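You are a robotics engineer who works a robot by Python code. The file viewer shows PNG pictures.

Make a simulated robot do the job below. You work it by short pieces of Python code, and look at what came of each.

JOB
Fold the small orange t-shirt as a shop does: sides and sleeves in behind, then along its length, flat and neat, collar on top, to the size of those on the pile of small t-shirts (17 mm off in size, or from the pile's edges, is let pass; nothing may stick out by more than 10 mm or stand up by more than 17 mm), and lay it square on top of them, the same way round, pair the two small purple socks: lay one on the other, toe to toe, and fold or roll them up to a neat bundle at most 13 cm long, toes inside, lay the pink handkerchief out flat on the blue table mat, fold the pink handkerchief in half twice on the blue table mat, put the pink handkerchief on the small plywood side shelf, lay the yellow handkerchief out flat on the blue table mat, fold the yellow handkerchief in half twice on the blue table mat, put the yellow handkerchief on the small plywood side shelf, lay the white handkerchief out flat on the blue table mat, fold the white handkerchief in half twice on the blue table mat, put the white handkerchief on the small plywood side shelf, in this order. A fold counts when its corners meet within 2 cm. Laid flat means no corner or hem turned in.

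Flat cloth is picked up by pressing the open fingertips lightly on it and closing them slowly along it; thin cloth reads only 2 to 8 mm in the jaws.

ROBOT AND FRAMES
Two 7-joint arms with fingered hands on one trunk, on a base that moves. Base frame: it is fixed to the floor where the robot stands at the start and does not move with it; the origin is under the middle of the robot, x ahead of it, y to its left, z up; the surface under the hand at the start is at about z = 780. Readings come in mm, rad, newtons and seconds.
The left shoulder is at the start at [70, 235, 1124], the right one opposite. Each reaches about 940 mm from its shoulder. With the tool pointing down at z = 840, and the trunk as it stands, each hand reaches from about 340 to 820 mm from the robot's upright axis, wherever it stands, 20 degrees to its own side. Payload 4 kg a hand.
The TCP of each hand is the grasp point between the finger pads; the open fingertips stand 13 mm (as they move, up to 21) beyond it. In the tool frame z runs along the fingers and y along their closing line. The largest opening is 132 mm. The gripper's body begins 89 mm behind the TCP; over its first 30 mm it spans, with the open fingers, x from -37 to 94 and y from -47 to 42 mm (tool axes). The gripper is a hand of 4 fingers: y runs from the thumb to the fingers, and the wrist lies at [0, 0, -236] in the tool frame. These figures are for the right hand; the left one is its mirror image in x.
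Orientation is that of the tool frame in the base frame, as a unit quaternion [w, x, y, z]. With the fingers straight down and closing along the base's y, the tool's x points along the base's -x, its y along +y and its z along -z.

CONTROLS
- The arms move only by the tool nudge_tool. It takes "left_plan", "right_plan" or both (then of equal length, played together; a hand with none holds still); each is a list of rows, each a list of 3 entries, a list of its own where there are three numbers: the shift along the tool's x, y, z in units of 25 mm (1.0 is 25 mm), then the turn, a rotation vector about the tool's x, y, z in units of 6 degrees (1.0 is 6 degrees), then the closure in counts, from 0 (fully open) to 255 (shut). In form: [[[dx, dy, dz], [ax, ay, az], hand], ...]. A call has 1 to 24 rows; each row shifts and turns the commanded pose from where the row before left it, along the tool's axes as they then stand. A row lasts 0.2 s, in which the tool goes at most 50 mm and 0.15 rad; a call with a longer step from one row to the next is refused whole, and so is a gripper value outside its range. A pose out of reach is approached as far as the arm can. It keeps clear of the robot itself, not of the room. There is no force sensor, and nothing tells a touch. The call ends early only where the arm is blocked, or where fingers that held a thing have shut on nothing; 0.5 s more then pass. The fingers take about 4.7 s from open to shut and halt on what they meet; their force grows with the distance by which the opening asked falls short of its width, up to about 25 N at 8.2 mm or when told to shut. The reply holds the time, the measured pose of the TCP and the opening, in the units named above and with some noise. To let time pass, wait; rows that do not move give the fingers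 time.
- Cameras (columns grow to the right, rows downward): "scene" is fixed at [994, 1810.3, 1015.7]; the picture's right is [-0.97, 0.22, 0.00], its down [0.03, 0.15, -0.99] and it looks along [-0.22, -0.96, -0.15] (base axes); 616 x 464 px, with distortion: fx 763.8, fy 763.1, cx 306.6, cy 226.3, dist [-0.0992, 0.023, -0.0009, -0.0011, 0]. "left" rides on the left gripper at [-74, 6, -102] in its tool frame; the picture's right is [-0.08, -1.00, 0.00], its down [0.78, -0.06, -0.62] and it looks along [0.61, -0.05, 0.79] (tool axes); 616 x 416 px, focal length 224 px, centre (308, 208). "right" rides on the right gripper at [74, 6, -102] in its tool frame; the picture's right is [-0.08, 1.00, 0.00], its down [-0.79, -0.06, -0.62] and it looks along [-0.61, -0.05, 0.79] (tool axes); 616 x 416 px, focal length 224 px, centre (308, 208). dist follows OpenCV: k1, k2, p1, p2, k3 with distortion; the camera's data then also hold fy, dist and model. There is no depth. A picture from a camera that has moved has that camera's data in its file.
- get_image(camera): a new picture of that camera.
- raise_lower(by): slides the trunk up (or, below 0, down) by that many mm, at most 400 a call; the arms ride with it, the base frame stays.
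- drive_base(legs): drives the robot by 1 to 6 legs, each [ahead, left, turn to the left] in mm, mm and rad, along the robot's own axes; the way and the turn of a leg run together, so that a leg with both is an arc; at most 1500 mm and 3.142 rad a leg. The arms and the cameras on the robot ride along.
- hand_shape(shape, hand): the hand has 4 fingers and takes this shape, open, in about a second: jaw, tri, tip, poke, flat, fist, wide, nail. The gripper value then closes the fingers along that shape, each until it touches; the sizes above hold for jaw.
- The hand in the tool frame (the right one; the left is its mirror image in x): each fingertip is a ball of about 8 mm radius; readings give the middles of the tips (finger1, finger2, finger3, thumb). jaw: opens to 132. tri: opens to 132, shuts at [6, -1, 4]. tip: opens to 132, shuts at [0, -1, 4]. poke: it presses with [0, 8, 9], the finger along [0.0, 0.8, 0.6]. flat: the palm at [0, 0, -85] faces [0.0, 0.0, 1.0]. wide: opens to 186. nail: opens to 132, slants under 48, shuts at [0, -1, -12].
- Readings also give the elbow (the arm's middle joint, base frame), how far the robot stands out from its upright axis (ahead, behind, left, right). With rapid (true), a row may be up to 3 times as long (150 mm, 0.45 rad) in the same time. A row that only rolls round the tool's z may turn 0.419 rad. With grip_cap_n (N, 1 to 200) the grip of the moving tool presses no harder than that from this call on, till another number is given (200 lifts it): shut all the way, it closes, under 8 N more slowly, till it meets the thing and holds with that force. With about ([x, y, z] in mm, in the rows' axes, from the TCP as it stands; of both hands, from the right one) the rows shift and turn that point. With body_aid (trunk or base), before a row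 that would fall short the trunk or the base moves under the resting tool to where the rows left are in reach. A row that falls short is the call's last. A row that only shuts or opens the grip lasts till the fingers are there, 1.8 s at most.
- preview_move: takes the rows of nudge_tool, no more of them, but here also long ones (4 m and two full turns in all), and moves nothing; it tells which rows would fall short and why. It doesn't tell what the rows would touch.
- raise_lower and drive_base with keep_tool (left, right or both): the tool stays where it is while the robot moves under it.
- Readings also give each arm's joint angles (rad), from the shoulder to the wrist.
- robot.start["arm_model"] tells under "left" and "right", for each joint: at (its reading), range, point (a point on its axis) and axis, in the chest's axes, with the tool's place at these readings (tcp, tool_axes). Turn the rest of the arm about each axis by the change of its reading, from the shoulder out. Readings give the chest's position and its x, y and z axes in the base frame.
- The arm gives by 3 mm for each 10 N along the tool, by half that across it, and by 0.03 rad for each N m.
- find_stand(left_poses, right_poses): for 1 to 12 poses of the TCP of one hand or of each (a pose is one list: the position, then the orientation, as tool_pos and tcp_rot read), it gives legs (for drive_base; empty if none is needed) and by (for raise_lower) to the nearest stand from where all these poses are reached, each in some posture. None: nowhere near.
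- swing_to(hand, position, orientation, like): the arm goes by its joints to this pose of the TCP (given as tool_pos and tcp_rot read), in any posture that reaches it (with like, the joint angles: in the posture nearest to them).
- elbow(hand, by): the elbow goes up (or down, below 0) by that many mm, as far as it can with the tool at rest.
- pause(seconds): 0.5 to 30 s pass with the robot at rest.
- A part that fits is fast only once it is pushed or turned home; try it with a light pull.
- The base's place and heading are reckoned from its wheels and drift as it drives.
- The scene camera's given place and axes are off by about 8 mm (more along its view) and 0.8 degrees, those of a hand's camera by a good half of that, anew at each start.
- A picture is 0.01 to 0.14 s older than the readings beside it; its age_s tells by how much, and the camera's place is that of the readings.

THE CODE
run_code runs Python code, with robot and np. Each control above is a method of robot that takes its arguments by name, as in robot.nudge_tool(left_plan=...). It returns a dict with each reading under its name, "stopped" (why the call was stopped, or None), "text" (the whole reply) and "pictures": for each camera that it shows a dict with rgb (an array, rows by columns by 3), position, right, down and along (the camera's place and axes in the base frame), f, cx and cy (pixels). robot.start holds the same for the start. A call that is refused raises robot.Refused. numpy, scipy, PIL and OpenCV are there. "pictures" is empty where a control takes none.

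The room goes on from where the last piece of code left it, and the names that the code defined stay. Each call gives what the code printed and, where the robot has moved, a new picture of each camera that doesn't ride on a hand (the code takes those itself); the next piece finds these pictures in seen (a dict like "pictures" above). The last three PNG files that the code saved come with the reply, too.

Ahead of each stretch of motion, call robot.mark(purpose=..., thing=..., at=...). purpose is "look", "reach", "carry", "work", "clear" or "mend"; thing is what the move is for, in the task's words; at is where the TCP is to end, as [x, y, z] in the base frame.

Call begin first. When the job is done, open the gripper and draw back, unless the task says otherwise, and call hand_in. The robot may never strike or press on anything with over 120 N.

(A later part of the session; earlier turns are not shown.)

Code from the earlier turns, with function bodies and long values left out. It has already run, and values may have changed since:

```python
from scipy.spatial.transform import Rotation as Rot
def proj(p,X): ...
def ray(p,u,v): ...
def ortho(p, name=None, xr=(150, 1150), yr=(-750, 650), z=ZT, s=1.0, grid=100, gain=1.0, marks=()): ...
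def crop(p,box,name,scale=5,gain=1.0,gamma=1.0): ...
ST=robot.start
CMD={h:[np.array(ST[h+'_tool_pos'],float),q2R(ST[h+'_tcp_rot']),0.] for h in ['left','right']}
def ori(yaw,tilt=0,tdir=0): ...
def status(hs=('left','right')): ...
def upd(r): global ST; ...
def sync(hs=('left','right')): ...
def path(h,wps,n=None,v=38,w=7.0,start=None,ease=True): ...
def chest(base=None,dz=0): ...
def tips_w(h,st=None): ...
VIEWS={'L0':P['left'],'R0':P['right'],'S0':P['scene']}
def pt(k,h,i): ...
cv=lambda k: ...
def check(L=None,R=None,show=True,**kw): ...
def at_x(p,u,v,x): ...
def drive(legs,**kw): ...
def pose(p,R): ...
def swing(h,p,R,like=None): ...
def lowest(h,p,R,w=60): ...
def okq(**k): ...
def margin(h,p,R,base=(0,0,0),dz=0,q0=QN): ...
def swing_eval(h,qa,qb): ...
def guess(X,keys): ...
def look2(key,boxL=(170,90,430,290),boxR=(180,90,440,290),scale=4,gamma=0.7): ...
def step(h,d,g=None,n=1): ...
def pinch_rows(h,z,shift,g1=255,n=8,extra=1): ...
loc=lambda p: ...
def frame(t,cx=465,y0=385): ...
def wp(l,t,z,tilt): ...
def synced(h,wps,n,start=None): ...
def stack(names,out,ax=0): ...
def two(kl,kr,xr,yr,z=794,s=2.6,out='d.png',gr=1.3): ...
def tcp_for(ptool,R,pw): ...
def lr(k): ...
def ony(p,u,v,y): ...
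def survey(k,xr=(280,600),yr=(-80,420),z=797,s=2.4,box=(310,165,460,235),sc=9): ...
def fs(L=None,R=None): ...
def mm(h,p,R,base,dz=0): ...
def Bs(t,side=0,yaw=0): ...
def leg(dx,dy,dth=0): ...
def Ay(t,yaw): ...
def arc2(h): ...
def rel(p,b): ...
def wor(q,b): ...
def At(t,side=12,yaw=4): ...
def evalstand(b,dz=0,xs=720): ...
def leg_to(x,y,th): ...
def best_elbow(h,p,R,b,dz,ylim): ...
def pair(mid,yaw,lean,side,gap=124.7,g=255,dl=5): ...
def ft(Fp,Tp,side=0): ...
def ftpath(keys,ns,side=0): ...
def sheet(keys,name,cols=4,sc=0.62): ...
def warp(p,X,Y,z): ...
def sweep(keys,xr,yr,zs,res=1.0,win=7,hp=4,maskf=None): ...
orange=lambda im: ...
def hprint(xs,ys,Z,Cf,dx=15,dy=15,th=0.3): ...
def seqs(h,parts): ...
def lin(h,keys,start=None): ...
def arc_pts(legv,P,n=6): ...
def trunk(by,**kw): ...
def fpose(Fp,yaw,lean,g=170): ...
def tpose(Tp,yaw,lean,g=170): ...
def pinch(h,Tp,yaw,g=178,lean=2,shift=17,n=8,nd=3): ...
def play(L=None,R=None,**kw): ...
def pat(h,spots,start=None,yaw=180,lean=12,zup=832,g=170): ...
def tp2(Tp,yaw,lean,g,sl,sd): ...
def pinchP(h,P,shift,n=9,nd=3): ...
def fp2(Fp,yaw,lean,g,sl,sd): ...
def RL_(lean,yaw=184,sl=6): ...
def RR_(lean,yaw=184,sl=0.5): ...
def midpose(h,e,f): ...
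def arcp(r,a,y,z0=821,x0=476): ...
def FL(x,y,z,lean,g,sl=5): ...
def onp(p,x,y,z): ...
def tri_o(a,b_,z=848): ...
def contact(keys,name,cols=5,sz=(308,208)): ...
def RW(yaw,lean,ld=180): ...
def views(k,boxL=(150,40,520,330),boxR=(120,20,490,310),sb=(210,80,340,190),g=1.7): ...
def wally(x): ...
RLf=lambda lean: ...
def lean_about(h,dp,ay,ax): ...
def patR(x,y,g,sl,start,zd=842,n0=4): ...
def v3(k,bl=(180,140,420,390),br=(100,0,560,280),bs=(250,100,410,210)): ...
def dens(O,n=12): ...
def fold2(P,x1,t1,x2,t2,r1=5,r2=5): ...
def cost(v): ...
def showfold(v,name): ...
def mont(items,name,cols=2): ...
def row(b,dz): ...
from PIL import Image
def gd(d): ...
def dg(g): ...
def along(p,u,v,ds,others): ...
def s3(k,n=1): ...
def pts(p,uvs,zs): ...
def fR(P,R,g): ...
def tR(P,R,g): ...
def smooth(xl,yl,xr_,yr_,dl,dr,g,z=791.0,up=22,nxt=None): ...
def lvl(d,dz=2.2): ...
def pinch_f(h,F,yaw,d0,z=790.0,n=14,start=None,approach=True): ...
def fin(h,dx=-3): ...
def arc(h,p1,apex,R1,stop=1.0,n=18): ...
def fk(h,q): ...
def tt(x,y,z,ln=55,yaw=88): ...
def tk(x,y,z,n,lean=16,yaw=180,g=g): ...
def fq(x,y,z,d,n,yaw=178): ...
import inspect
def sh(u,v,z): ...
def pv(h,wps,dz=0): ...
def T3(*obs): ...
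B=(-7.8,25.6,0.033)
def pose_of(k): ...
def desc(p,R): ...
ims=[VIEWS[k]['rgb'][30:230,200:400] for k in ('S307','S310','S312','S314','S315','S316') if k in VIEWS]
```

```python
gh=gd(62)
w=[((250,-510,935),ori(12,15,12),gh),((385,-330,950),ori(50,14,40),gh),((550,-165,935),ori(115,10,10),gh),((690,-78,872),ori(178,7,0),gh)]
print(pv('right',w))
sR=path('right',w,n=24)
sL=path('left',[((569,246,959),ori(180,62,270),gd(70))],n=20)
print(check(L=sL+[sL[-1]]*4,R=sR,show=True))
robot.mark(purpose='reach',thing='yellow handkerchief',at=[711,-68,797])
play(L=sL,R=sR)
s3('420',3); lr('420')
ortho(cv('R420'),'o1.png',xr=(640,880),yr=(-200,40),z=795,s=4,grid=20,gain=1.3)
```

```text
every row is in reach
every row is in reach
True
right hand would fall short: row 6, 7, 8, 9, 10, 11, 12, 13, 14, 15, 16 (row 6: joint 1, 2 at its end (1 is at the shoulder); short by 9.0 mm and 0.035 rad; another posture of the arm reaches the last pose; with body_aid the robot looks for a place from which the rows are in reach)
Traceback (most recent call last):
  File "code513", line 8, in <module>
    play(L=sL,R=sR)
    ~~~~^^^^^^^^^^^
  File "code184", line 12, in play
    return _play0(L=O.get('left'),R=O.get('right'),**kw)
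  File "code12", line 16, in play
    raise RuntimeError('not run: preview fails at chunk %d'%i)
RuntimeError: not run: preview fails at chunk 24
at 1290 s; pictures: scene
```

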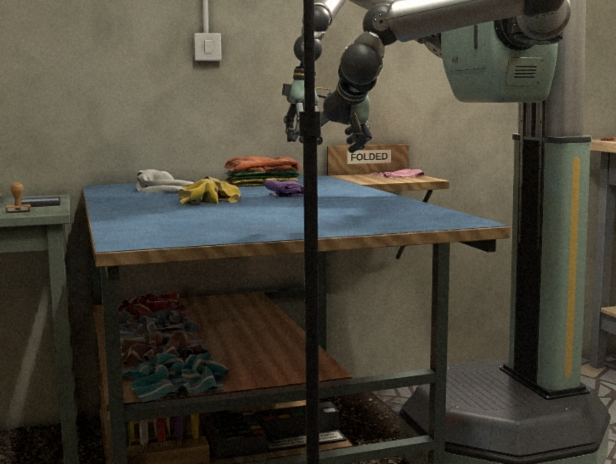

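```python
status(); print(desc(*CMD['right'][:2]),desc(*CMD['left'][:2]))
print(pv('right',[w[-1]]))
print(margin('right',CMD['right'][0],CMD['right'][1],base=B))
print(margin('right',w[-1][0],w[-1][1],base=B))
```

```text
left pos [549.9 278.5 951.7] err [ 0.5  0.8 -0.9] rot err deg [ 0.1 -0.  -0.3] w 51.4 g 154.54545454545456 
   q [1.714, 1.082, -1.901, 1.569, -0.822, 0.838, -0.869] elbow [234.0, 563.9, 1226.0] 
   tips [[-22.9, 33.7, 4.5], [-0.6, 33.1, 5.5], [22.8, 34.5, 4.6], [0.4, -34.4, 2.8]]
right pos [ 530.1 -180.9  936.9] err [ 0.6  0.5 -1.3] rot err deg [0.1 0.  0. ] w 43.4 g 170.00000000000003 
   q [-0.85, 2.464, 0.723, 2.065, -0.918, 0.164, 1.014] elbow [306.9, -400.2, 1378.9] 
   tips [[24.0, 30.6, 5.2], [0.2, 30.1, 4.5], [-22.4, 29.6, 5.3], [0.0, -32.2, 4.2]]
t 1289.7 base [-7.8, 25.6, 0.033] chest [10.2, 28.4, 1210.2] stopped None
p=[ 529. -181.  938.] yaw=106 tilt=10 tdir=16 p=[549. 278. 953.] yaw=180 tilt=52 tdir=270
right hand would fall short: row 1 (row 1: joint 1, 2 at its end (1 is at the shoulder); short by 133.0 mm and 0.82 rad; another posture of the arm reaches the last pose; with body_aid the robot looks for a place from which the ro
(np.float64(0.34999999999999987), array([ 2.1,  0.8, -2.2,  2. , -1.1,  0.1,  1. ]), array([ 328.9, -422. , 1332.5]))
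(np.float64(0.349999999928162), array([ 1.8,  0.2, -2.1,  1.1, -1.1,  0.3, -0.6]), array([ 424.9, -237.1, 1261. ]))
at 1290 s; pictures: scene
```

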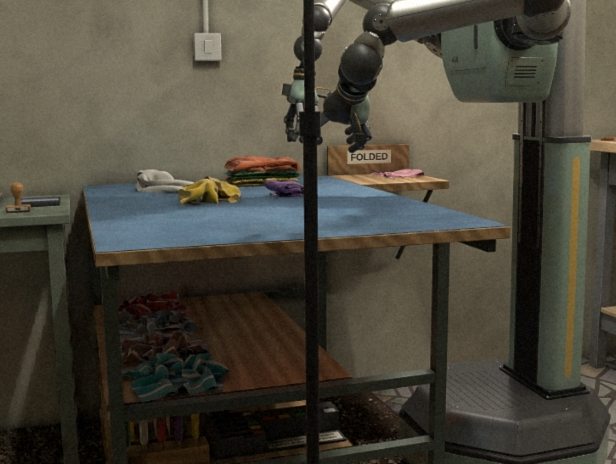

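```python
q0=np.array(ST['right_joints'] if 'right_joints' in ST else [-0.85,2.464,0.723,2.065,-0.918,0.164,1.014])
Pt=np.array([665,-85,935.]); Rt=ori(178,7,0)
m,q1,el=margin('right',Pt,Rt,base=B); print(m,q1.round(2),el)
c,A=chest(B)
for f in np.linspace(0,1,11):
    q=q0+(q1-q0)*f; t,Rr,pts=fk('right',q)
    print(round(f,1),(A@t+c).round(),'elbow',(A@pts[3]+c).round(),'wrist',(A@pts[5]+c).round(),desc(np.zeros(3),Rot.from_matrix(A@Rr))[14:])
```

```text
0.34999999999999987 [ 2.   0.2 -2.2  1.3 -1.1  0.4 -0.4] [ 408.1 -260.6 1318.5]
0.0 [ 523. -187.  935.] elbow [ 318. -405. 1374.] wrist [ 484. -199. 1168.] aw=106 tilt=10 tdir=17
0.1 [ 549. -335.  977.] elbow [ 238. -470. 1381.] wrist [ 488. -334. 1205.] aw=94 tilt=15 tdir=360
0.2 [ 530. -436.  977.] elbow [ 167. -519. 1346.] wrist [ 458. -446. 1202.] aw=84 tilt=18 tdir=7
0.3 [ 505. -471.  934.] elbow [ 125. -549. 1281.] wrist [ 429. -511. 1155.] aw=79 tilt=21 tdir=27
0.4 [ 502. -437.  874.] elbow [ 123. -557. 1204.] wrist [ 429. -519. 1083.] aw=80 tilt=28 tdir=48
0.5 [ 521. -349.  828.] elbow [ 161. -543. 1139.] wrist [ 461. -473. 1021.] aw=89 tilt=36 tdir=64
0.6 [ 545. -238.  811.] elbow [ 228. -509. 1103.] wrist [ 512. -388.  990.] aw=105 tilt=41 tdir=78
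0.7 [ 561. -136.  817.] elbow [ 304. -460. 1109.] wrist [ 561. -289.  998.] aw=125 tilt=40 tdir=90
0.8 [576. -71. 835.] elbow [ 370. -399. 1154.] wrist [ 596. -196. 1034.] aw=146 tilt=33 tdir=99
0.9 [607. -56. 866.] elbow [ 408. -331. 1230.] wrist [ 620. -127. 1091.] aw=164 tilt=18 tdir=100
1.0 [665. -85. 935.] elbow [ 408. -261. 1318.] wrist [ 636.  -85. 1170.] aw=178 tilt=7 tdir=360
at 1290 s; pictures: none, as the robot has not moved
```

```python
p0,R0,g0=CMD['right']
for P,R in (((535,-175,1000),R0),((540,-180,1020),ori(110,20,16)),((540,-160,1000),ori(115,20,30)),((560,-180,1040),ori(115,30,10))):
    print(P,pv('right',[(P,R,g0)]))
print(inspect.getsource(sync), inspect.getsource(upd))
```

```text
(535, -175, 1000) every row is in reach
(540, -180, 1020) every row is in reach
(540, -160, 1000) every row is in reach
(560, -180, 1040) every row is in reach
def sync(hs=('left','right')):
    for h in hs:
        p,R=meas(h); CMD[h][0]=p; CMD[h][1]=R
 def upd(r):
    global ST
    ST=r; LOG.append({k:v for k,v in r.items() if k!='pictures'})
at 1290 s; pictures: scene
```

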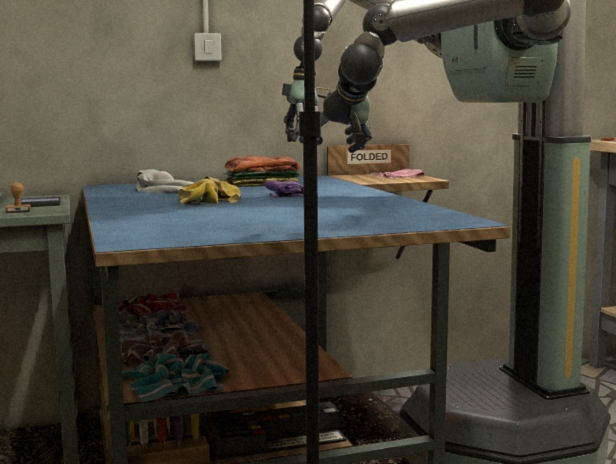

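```python
robot.mark(purpose='reach',thing='yellow handkerchief',at=[711,-68,797])
play(R=path('right',[((540,-168,1005),ori(112,16,22),g0)],n=4),L=path('left',[((560,262,956),ori(180,58,270),gd(70))],n=4),quiet=True)
Pt=np.array([650,-90,1000.]); Rt=ori(176,12,0)
m,q1,el=margin('right',Pt,Rt,base=B); print(m,q1.round(2),el)
x,y,z,w_=Rt.as_quat()
try:
    r=robot.swing_to(hand='right',position=[float(v) for v in Pt],orientation=[float(w_),float(x),float(y),float(z)],like=[float(v) for v in q1]); upd(r); print(r['text'][:600]); sync(['right']); status()
except robot.Refused as e: print('refused',e)
```

```text
0.34999999999999987 [ 2.1  0.3 -2.2  1.5 -1.1  0.3 -0.3] [ 382.  -286.4 1367.3]
time_s: 1298.2
left_tool_pos: [560.8, 262.6, 954.5]
left_tcp_rot: [0.343, 0.619, -0.618, 0.342]
left_width: 51.4
left_shape: jaw
left_fingertips: [[-22.9, 33.7, 4.5], [-0.6, 33.1, 5.5], [22.8, 34.5, 4.6], [0.4, -34.4, 2.8]]
left_joint angles: [1.625, 1.065, -1.843, 1.525, -0.73, 0.906, -0.833]
left_elbow: [240.2, 560.1, 1212.0]
right_tool_pos: [650.3, -89.9, 1000.1]
right_tcp_rot: [0.076, -0.678, 0.727, -0.071]
right_width: 43.4
right_shape: jaw
right_fingertips: [[24.0, 30.6, 5.2], [0.2, 30.1, 4.5], [-22.4, 29.6, 5.3], [0.0, -32.2, 4.2]]
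right_joint angles: [2.107, 0.365, -2.119, 1.522, -1.15
left pos [560.8 262.6 954.5] err [ 0.8  0.6 -1.5] rot err deg [0.  0.1 0. ] w 51.4 g 154.54545454545456 
   q [1.625, 1.065, -1.843, 1.525, -0.73, 0.906, -0.833] elbow [240.2, 560.1, 1212.0] 
   tips [[-22.9, 33.7, 4.5], [-0.6, 33.1, 5.5], [22.8, 34.5, 4.6], [0.4, -34.4, 2.8]]
right pos [ 650.3  -89.9 1000.1] err [0. 0. 0.] rot err deg [0. 0. 0.] w 43.4 g 170.00000000000003 
   q [2.107, 0.365, -2.119, 1.522, -1.159, 0.311, -0.326] elbow [370.1, -295.2, 1366.1] 
   tips [[24.0, 30.6, 5.2], [0.2, 30.1, 4.5], [-22.4, 29.6, 5.3], [0.0, -32.2, 4.2]]
t 1298.2 base [-7.7, 25.6, 0.033] chest [10.6, 28.8, 1210.7] stopped None
at 1298 s; pictures: scene
```

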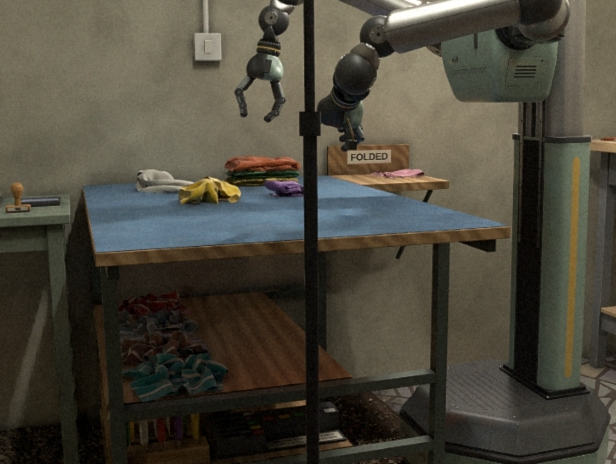

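```python
s3('420',2)
sR=path('right',[((700,-62,862),ori(180,6,0),gh)],n=7)
play(R=sR)
s3('421',3); lr('421')
ortho(cv('R421'),'o1.png',xr=(640,880),yr=(-200,40),z=795,s=4,grid=20,gain=1.3)
u=proj(cv('L421'),np.array([740,-80,800.])).astype(int); crop(VIEWS['L421'],(u[0]-50,max(0,u[1]-35),u[0]+50,u[1]+35),'c3.png',scale=10,gain=1.2)
```

```text
right pos [699.1 -62.2 862. ] err [-0.9 -0.2  0. ] rot err deg [-0.3 -0.2 -0. ] w 43.4 g 170.00000000000003 
   q [1.778, 0.131, -2.189, 1.035, -1.079, 0.368, -0.567] elbow [416.2, -213.9, 1263.1] 
   tips [[24.0, 30.6, 5.2], [0.2, 30.1, 4.5], [-22.4, 29.6, 5.3], [0.0, -32.2, 4.2]]
t 1300.2 base [-7.8, 25.6, 0.033] chest [10.6, 29.1, 1209.8] stopped None
at 1300 s; pictures: scene, lr.png, o1.png, c3.png
```

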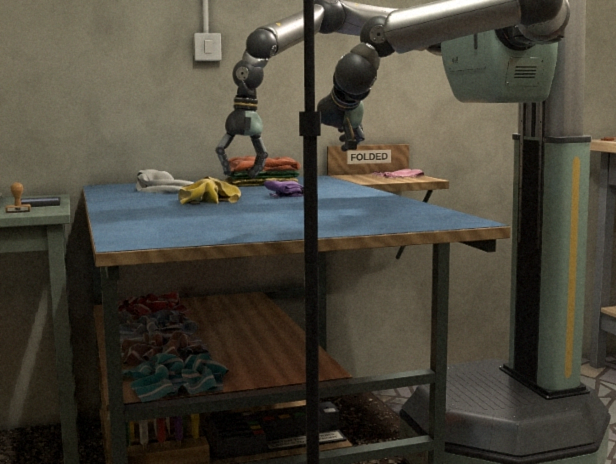

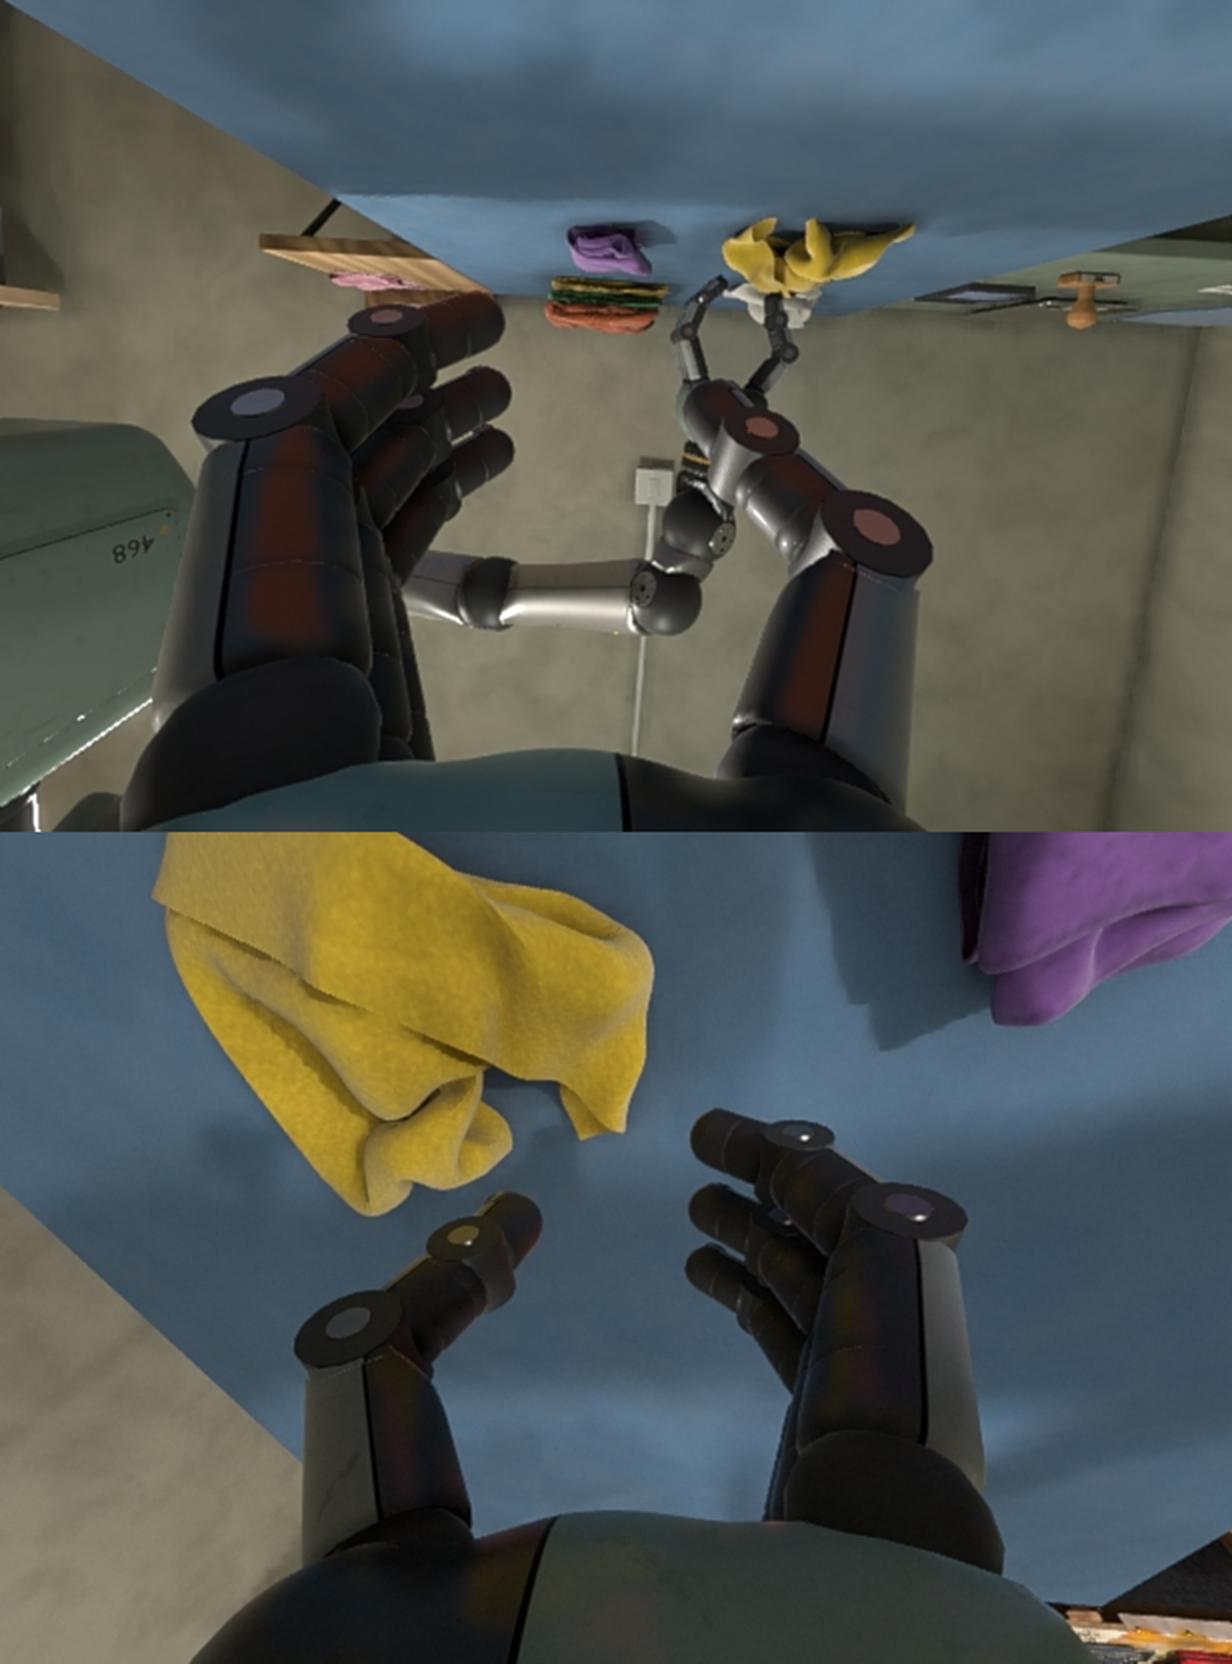

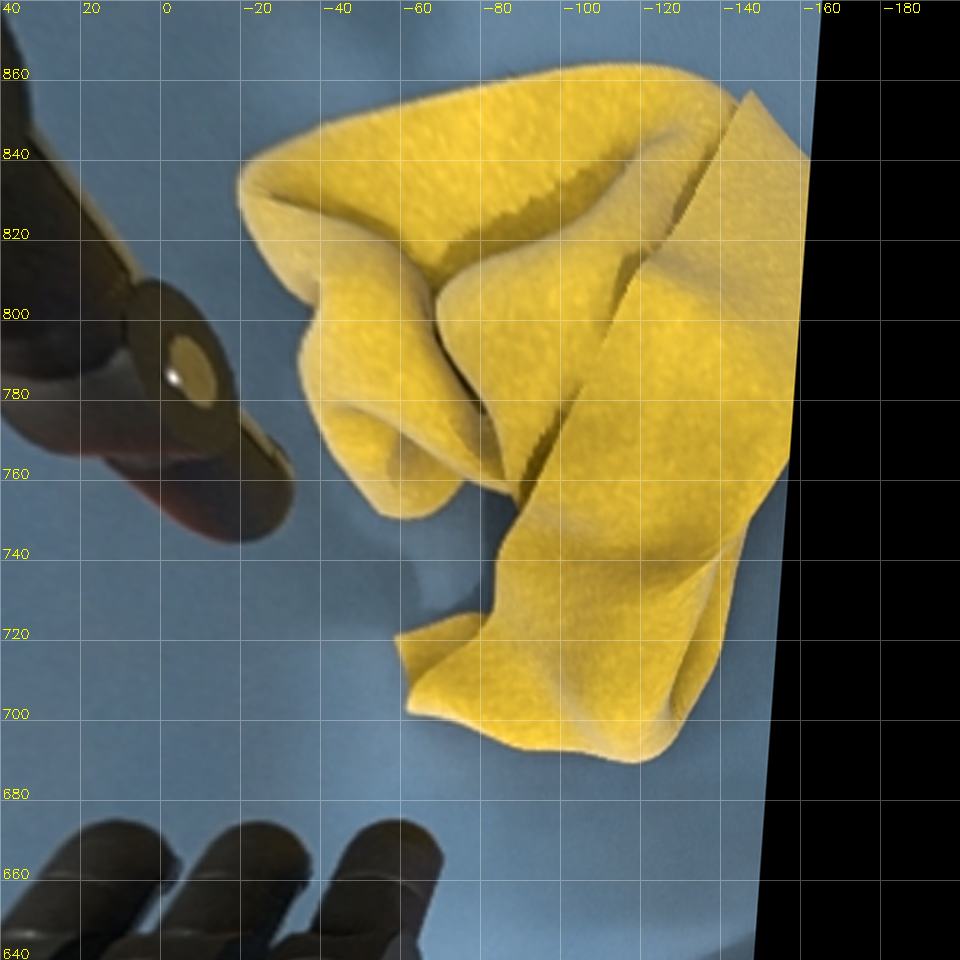

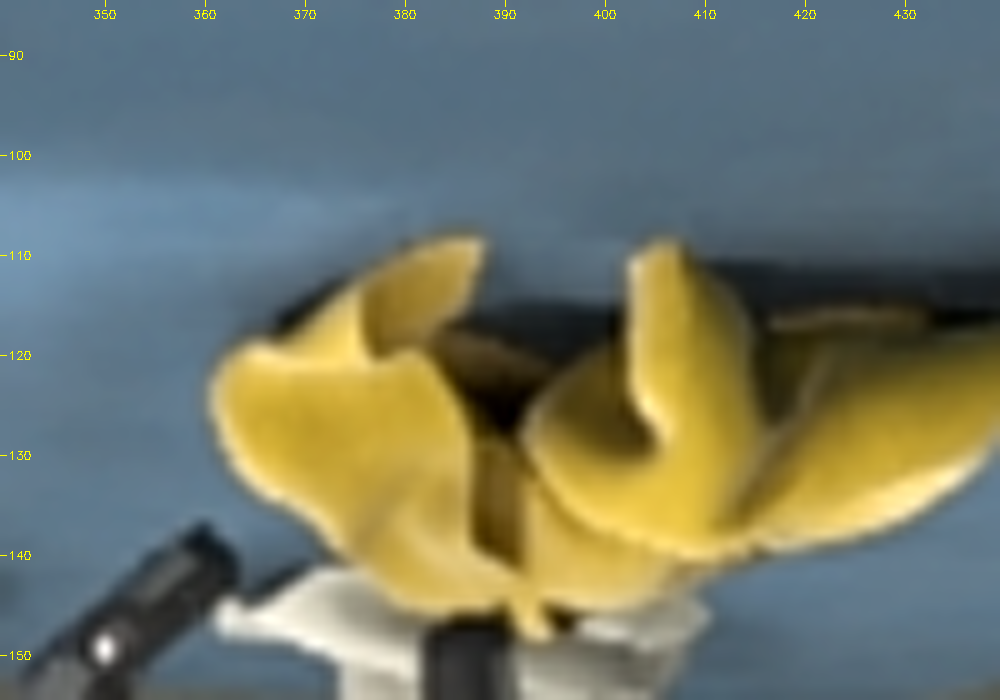

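```python
Rp=ori(180,1,0)
keys=[((709,-74,825),ori(180,3,0),gd(57),3),((709.5,-74,802),Rp,gd(56),2),((709.5,-74,795.5),Rp,gd(56),2),((708.5,-74,795.5),Rp,255,9),((708.5,-74,795.5),Rp,255,3)]
s=lin('right',keys)
robot.mark(purpose='reach',thing='yellow handkerchief',at=[708.5,-74,795.5])
play(R=s,grip_cap_n=12)
s3('422',3); lr('422')
u=proj(cv('L422'),np.array([720,-74,800.])).astype(int); crop(VIEWS['L422'],(u[0]-50,max(0,u[1]-35),u[0]+50,u[1]+35),'c3.png',scale=10,gain=1.2)
```

```text
right pos [708.2 -73.3 796. ] err [-0.3  0.7  0.5] rot err deg [-0.2  0.6 -0.2] w 5.9 g 255.0 
   q [1.599, -0.028, -2.339, 0.637, -1.059, 0.595, -0.714] elbow [416.9, -162.0, 1196.1] 
   tips [[23.8, 7.7, 2.9], [-0.2, 10.9, 4.5], [-22.7, 5.4, 2.9], [-0.4, -4.0, 0.5]]
t 1305.1 base [-7.7, 25.6, 0.033] chest [10.8, 29.3, 1209.9] stopped None
at 1305 s; pictures: scene, lr.png, c3.png
```

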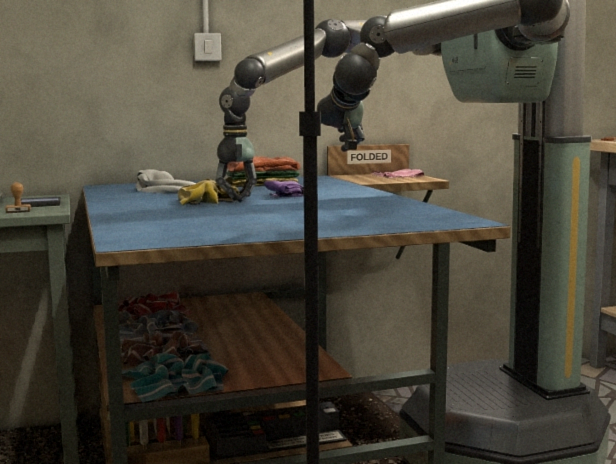

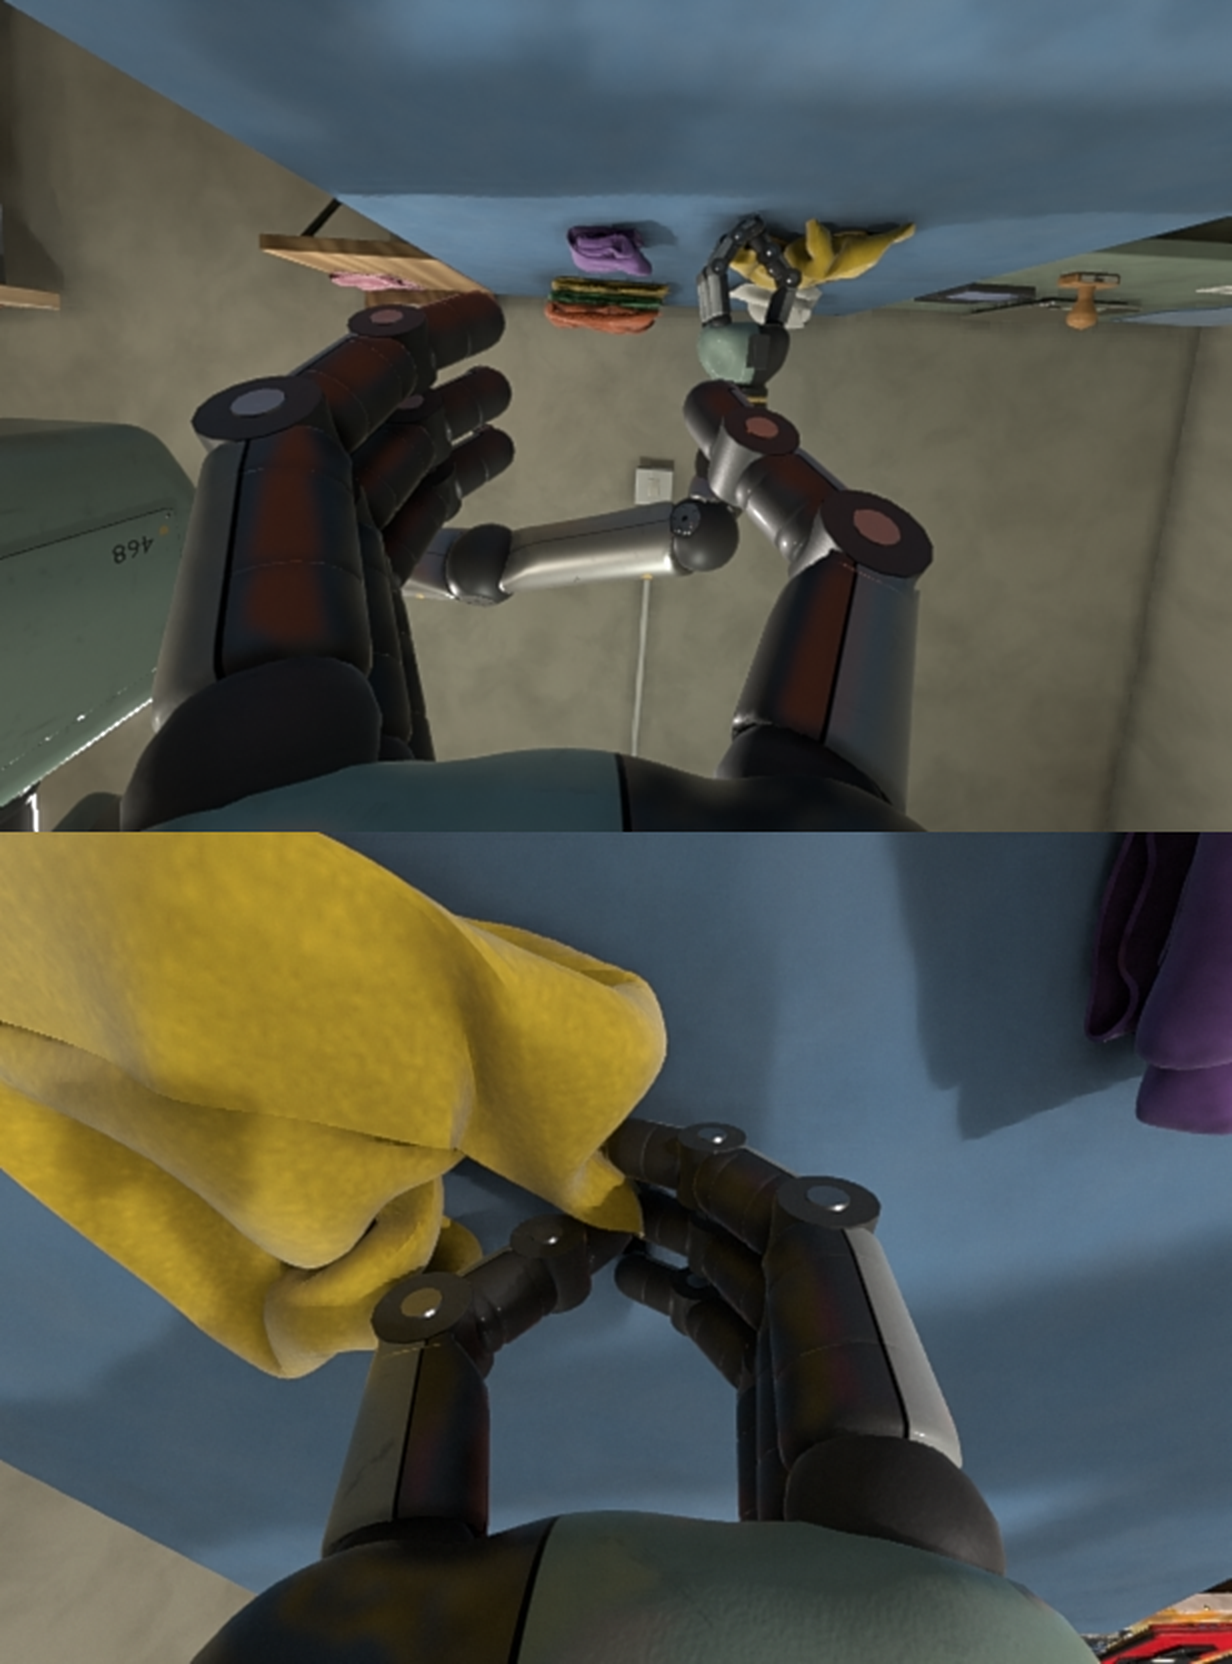

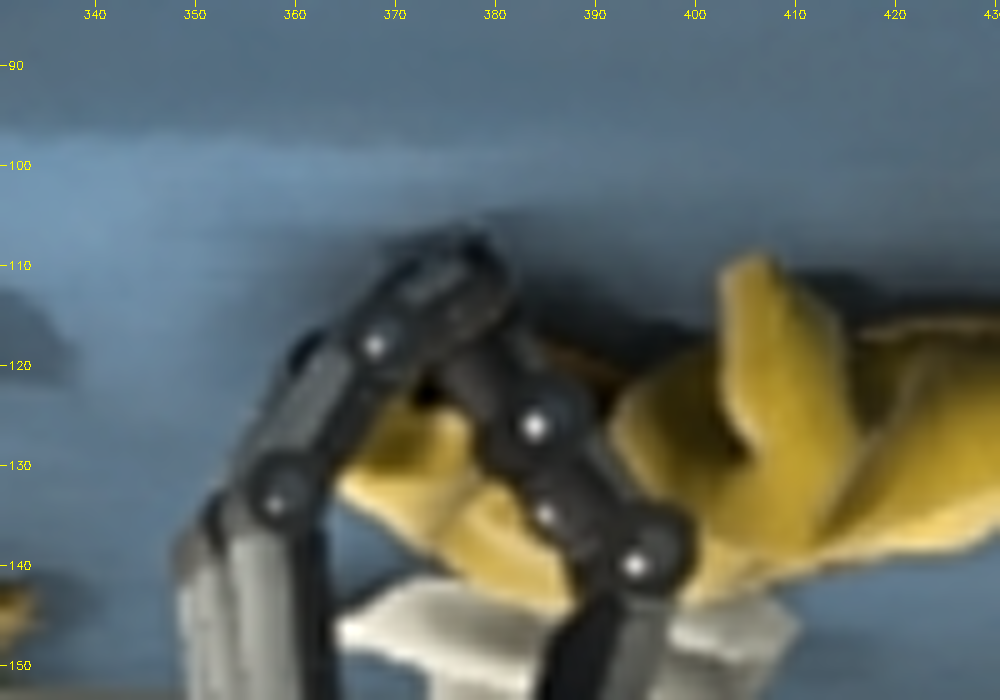

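```python
crop(VIEWS['R422'],(250,130,370,250),'c1.png',scale=9,gain=2.2,gamma=0.8)
crop(VIEWS['S422'],(195,165,265,215),'c2.png',scale=12,gain=1.5)
print(tips_w('right')); print(proj(cv('R422'),tips_w('right')))
```

```text
[[700.5 -97.1 793.1]
 [697.3 -73.1 791.4]
 [702.9 -50.6 793. ]
 [712.2 -72.9 795.5]]
[[317.5 155. ]
 [324.1 190.8]
 [316.5 221.1]
 [299.3 196.1]]
at 1305 s; pictures: c1.png, c2.png
```

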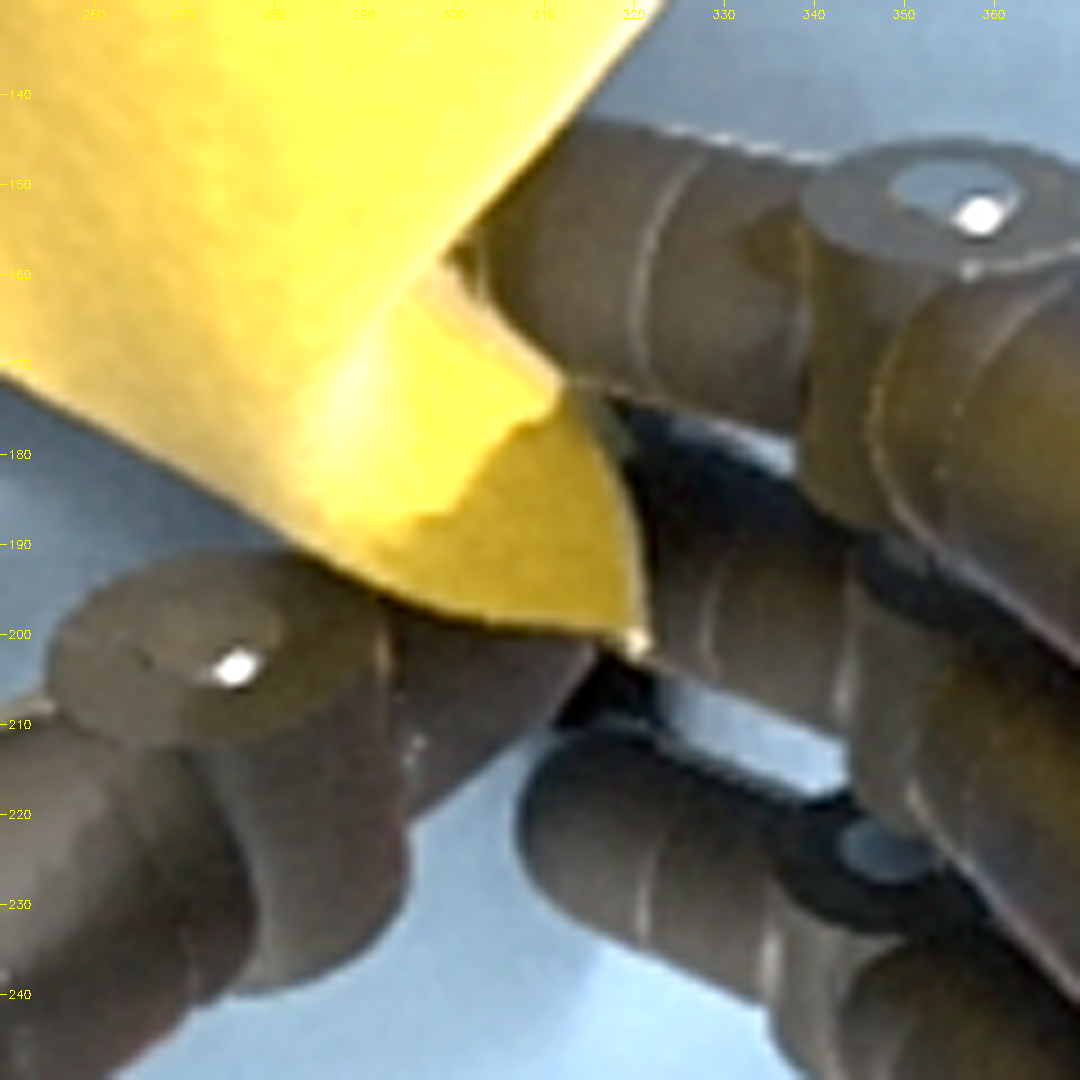

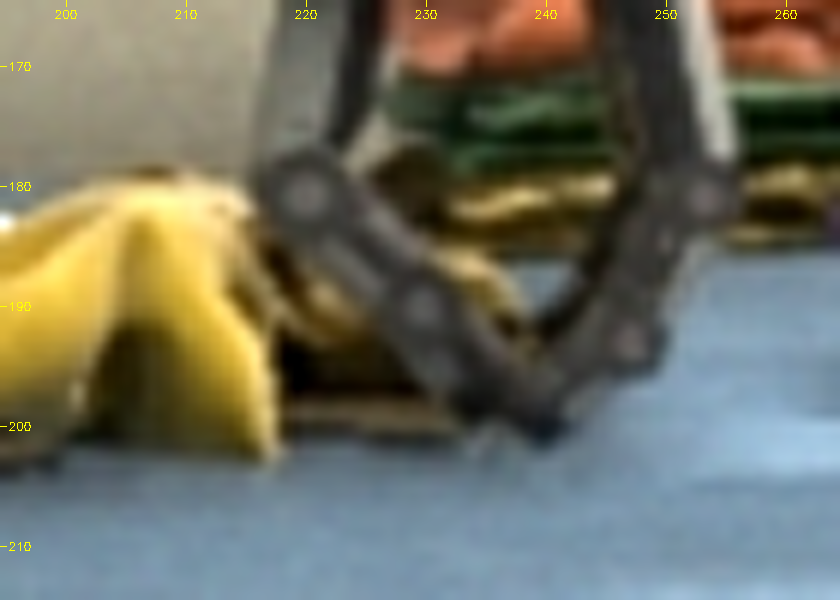

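```python
robot.mark(purpose='carry',thing='yellow handkerchief',at=[575,-20,1175])
s=path('right',[((702,-70,825),ori(180,2,0),255),((690,-62,865),ori(180,2,0),255)],n=6)
play(R=s)
s3('423',3); lr('423')
```

```text
right pos [688.9 -62.1 864.5] err [-1.1 -0.1 -0.5] rot err deg [-0.4  0.5  0.2] w 0.7 g 255 
   q [1.745, 0.096, -2.149, 0.925, -1.189, 0.435, -0.665] elbow [417.1, -201.0, 1253.1] 
   tips [[23.5, 5.0, 3.7], [-0.3, 12.1, 5.4], [-22.9, 2.3, 2.4], [-0.7, -3.5, 1.1]]
t 1307.0 base [-7.8, 25.6, 0.033] chest [10.9, 29.3, 1209.8] stopped None
at 1307 s; pictures: scene, lr.png
```

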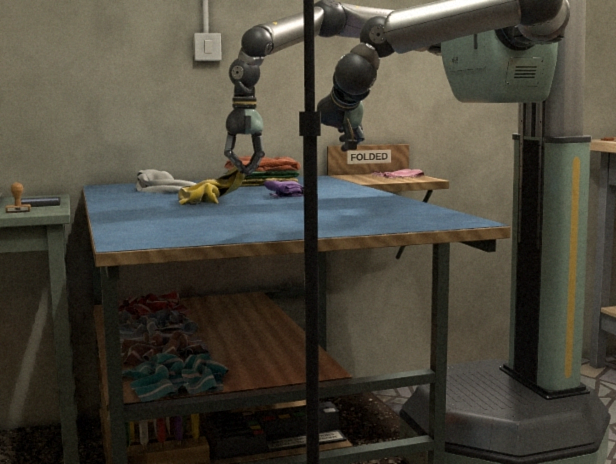

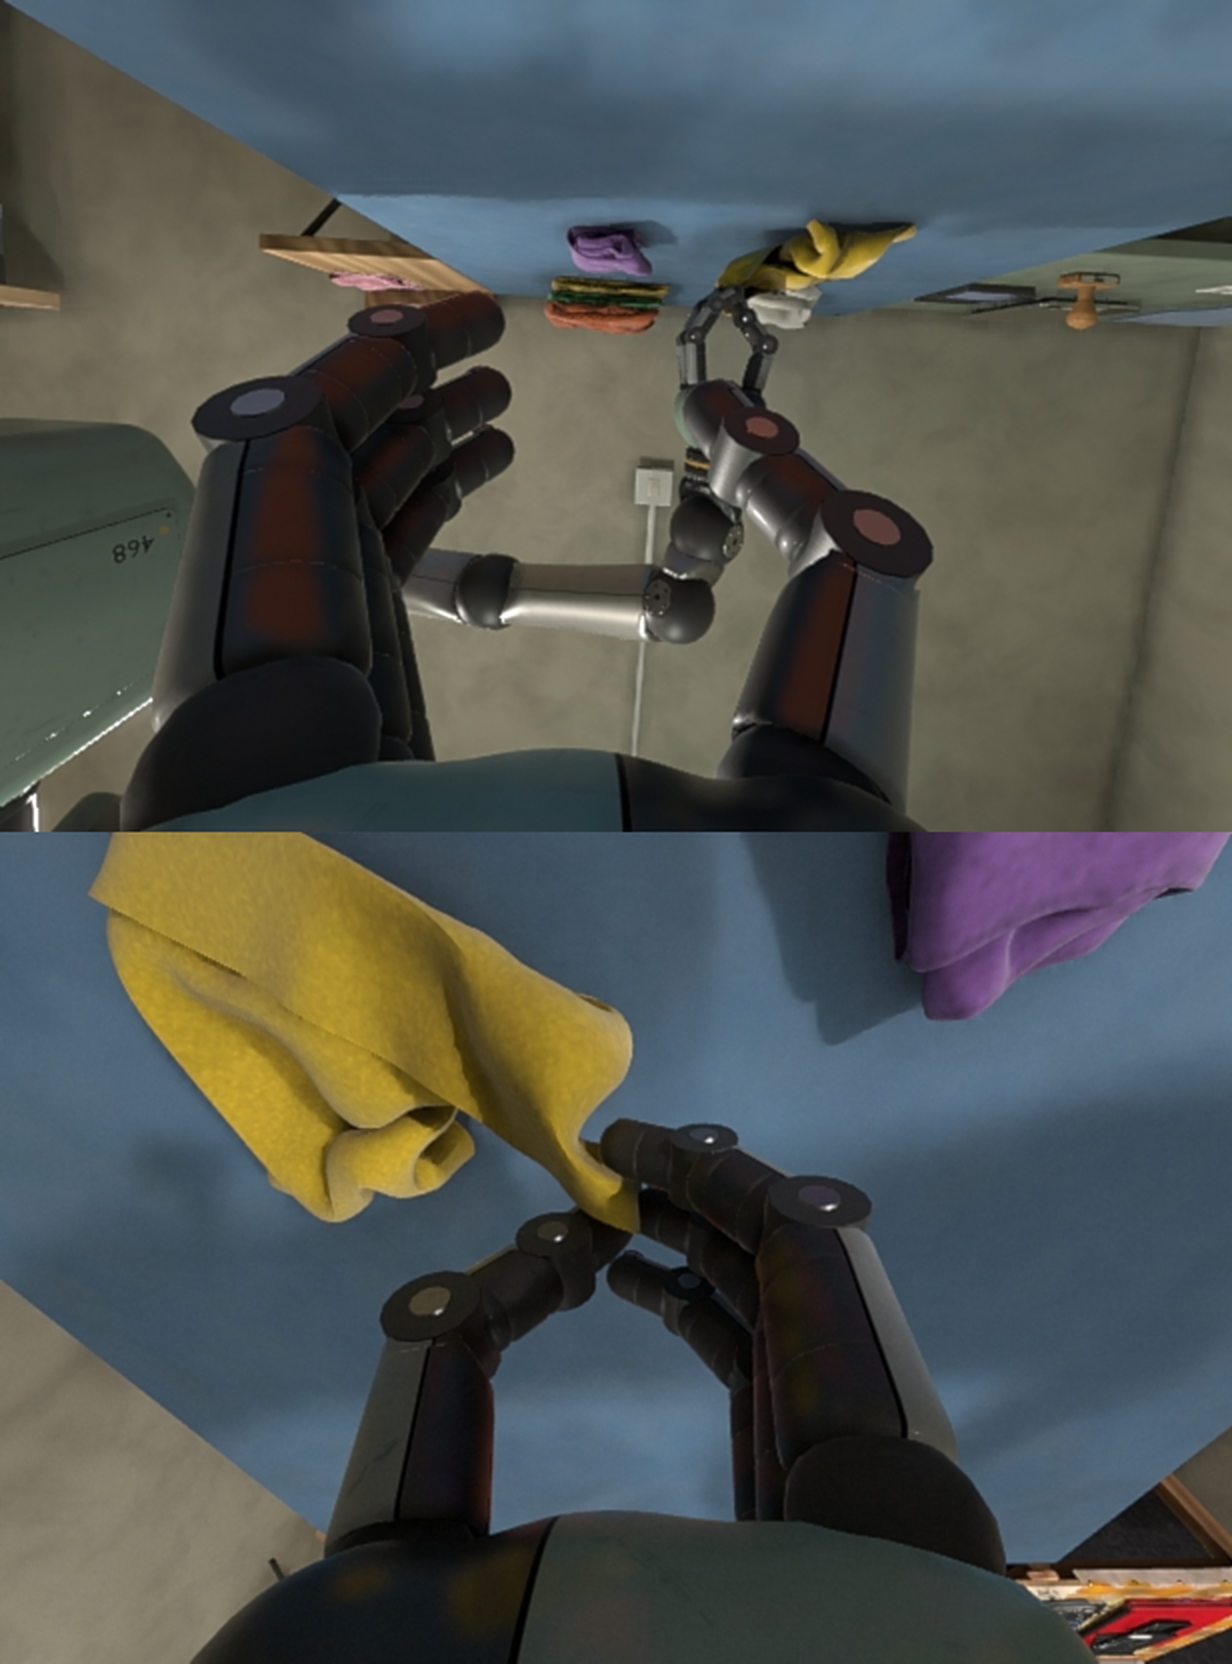

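```python
s=path('right',[((678,-45,960),ori(180,2,0),255),((645,-20,1090),ori(180,2,0),255),((595,0,1185),ori(180,0,0),255)],n=14)
play(R=s)
s3('424',3); lr('424')
crop(VIEWS['S424'],(220,20,360,220),'c2.png',scale=5,gain=1.3)
```

```text
right pos [ 593.6   -0.1 1184.7] err [-1.4 -0.1 -0.3] rot err deg [-0.3  0.3  0. ] w 0.0 g 255 
   q [2.461, -0.07, -2.36, 1.136, -1.295, 1.129, -0.55] elbow [304.1, -152.0, 1463.9] 
   tips [[23.3, 3.7, 3.0], [-0.1, 11.5, 7.6], [-23.1, 0.7, 2.9], [0.1, -2.8, 2.2]]
t 1310.8 base [-7.8, 25.6, 0.033] chest [10.0, 29.6, 1210.9] stopped None
at 1313 s; pictures: scene, lr.png, c2.png
```

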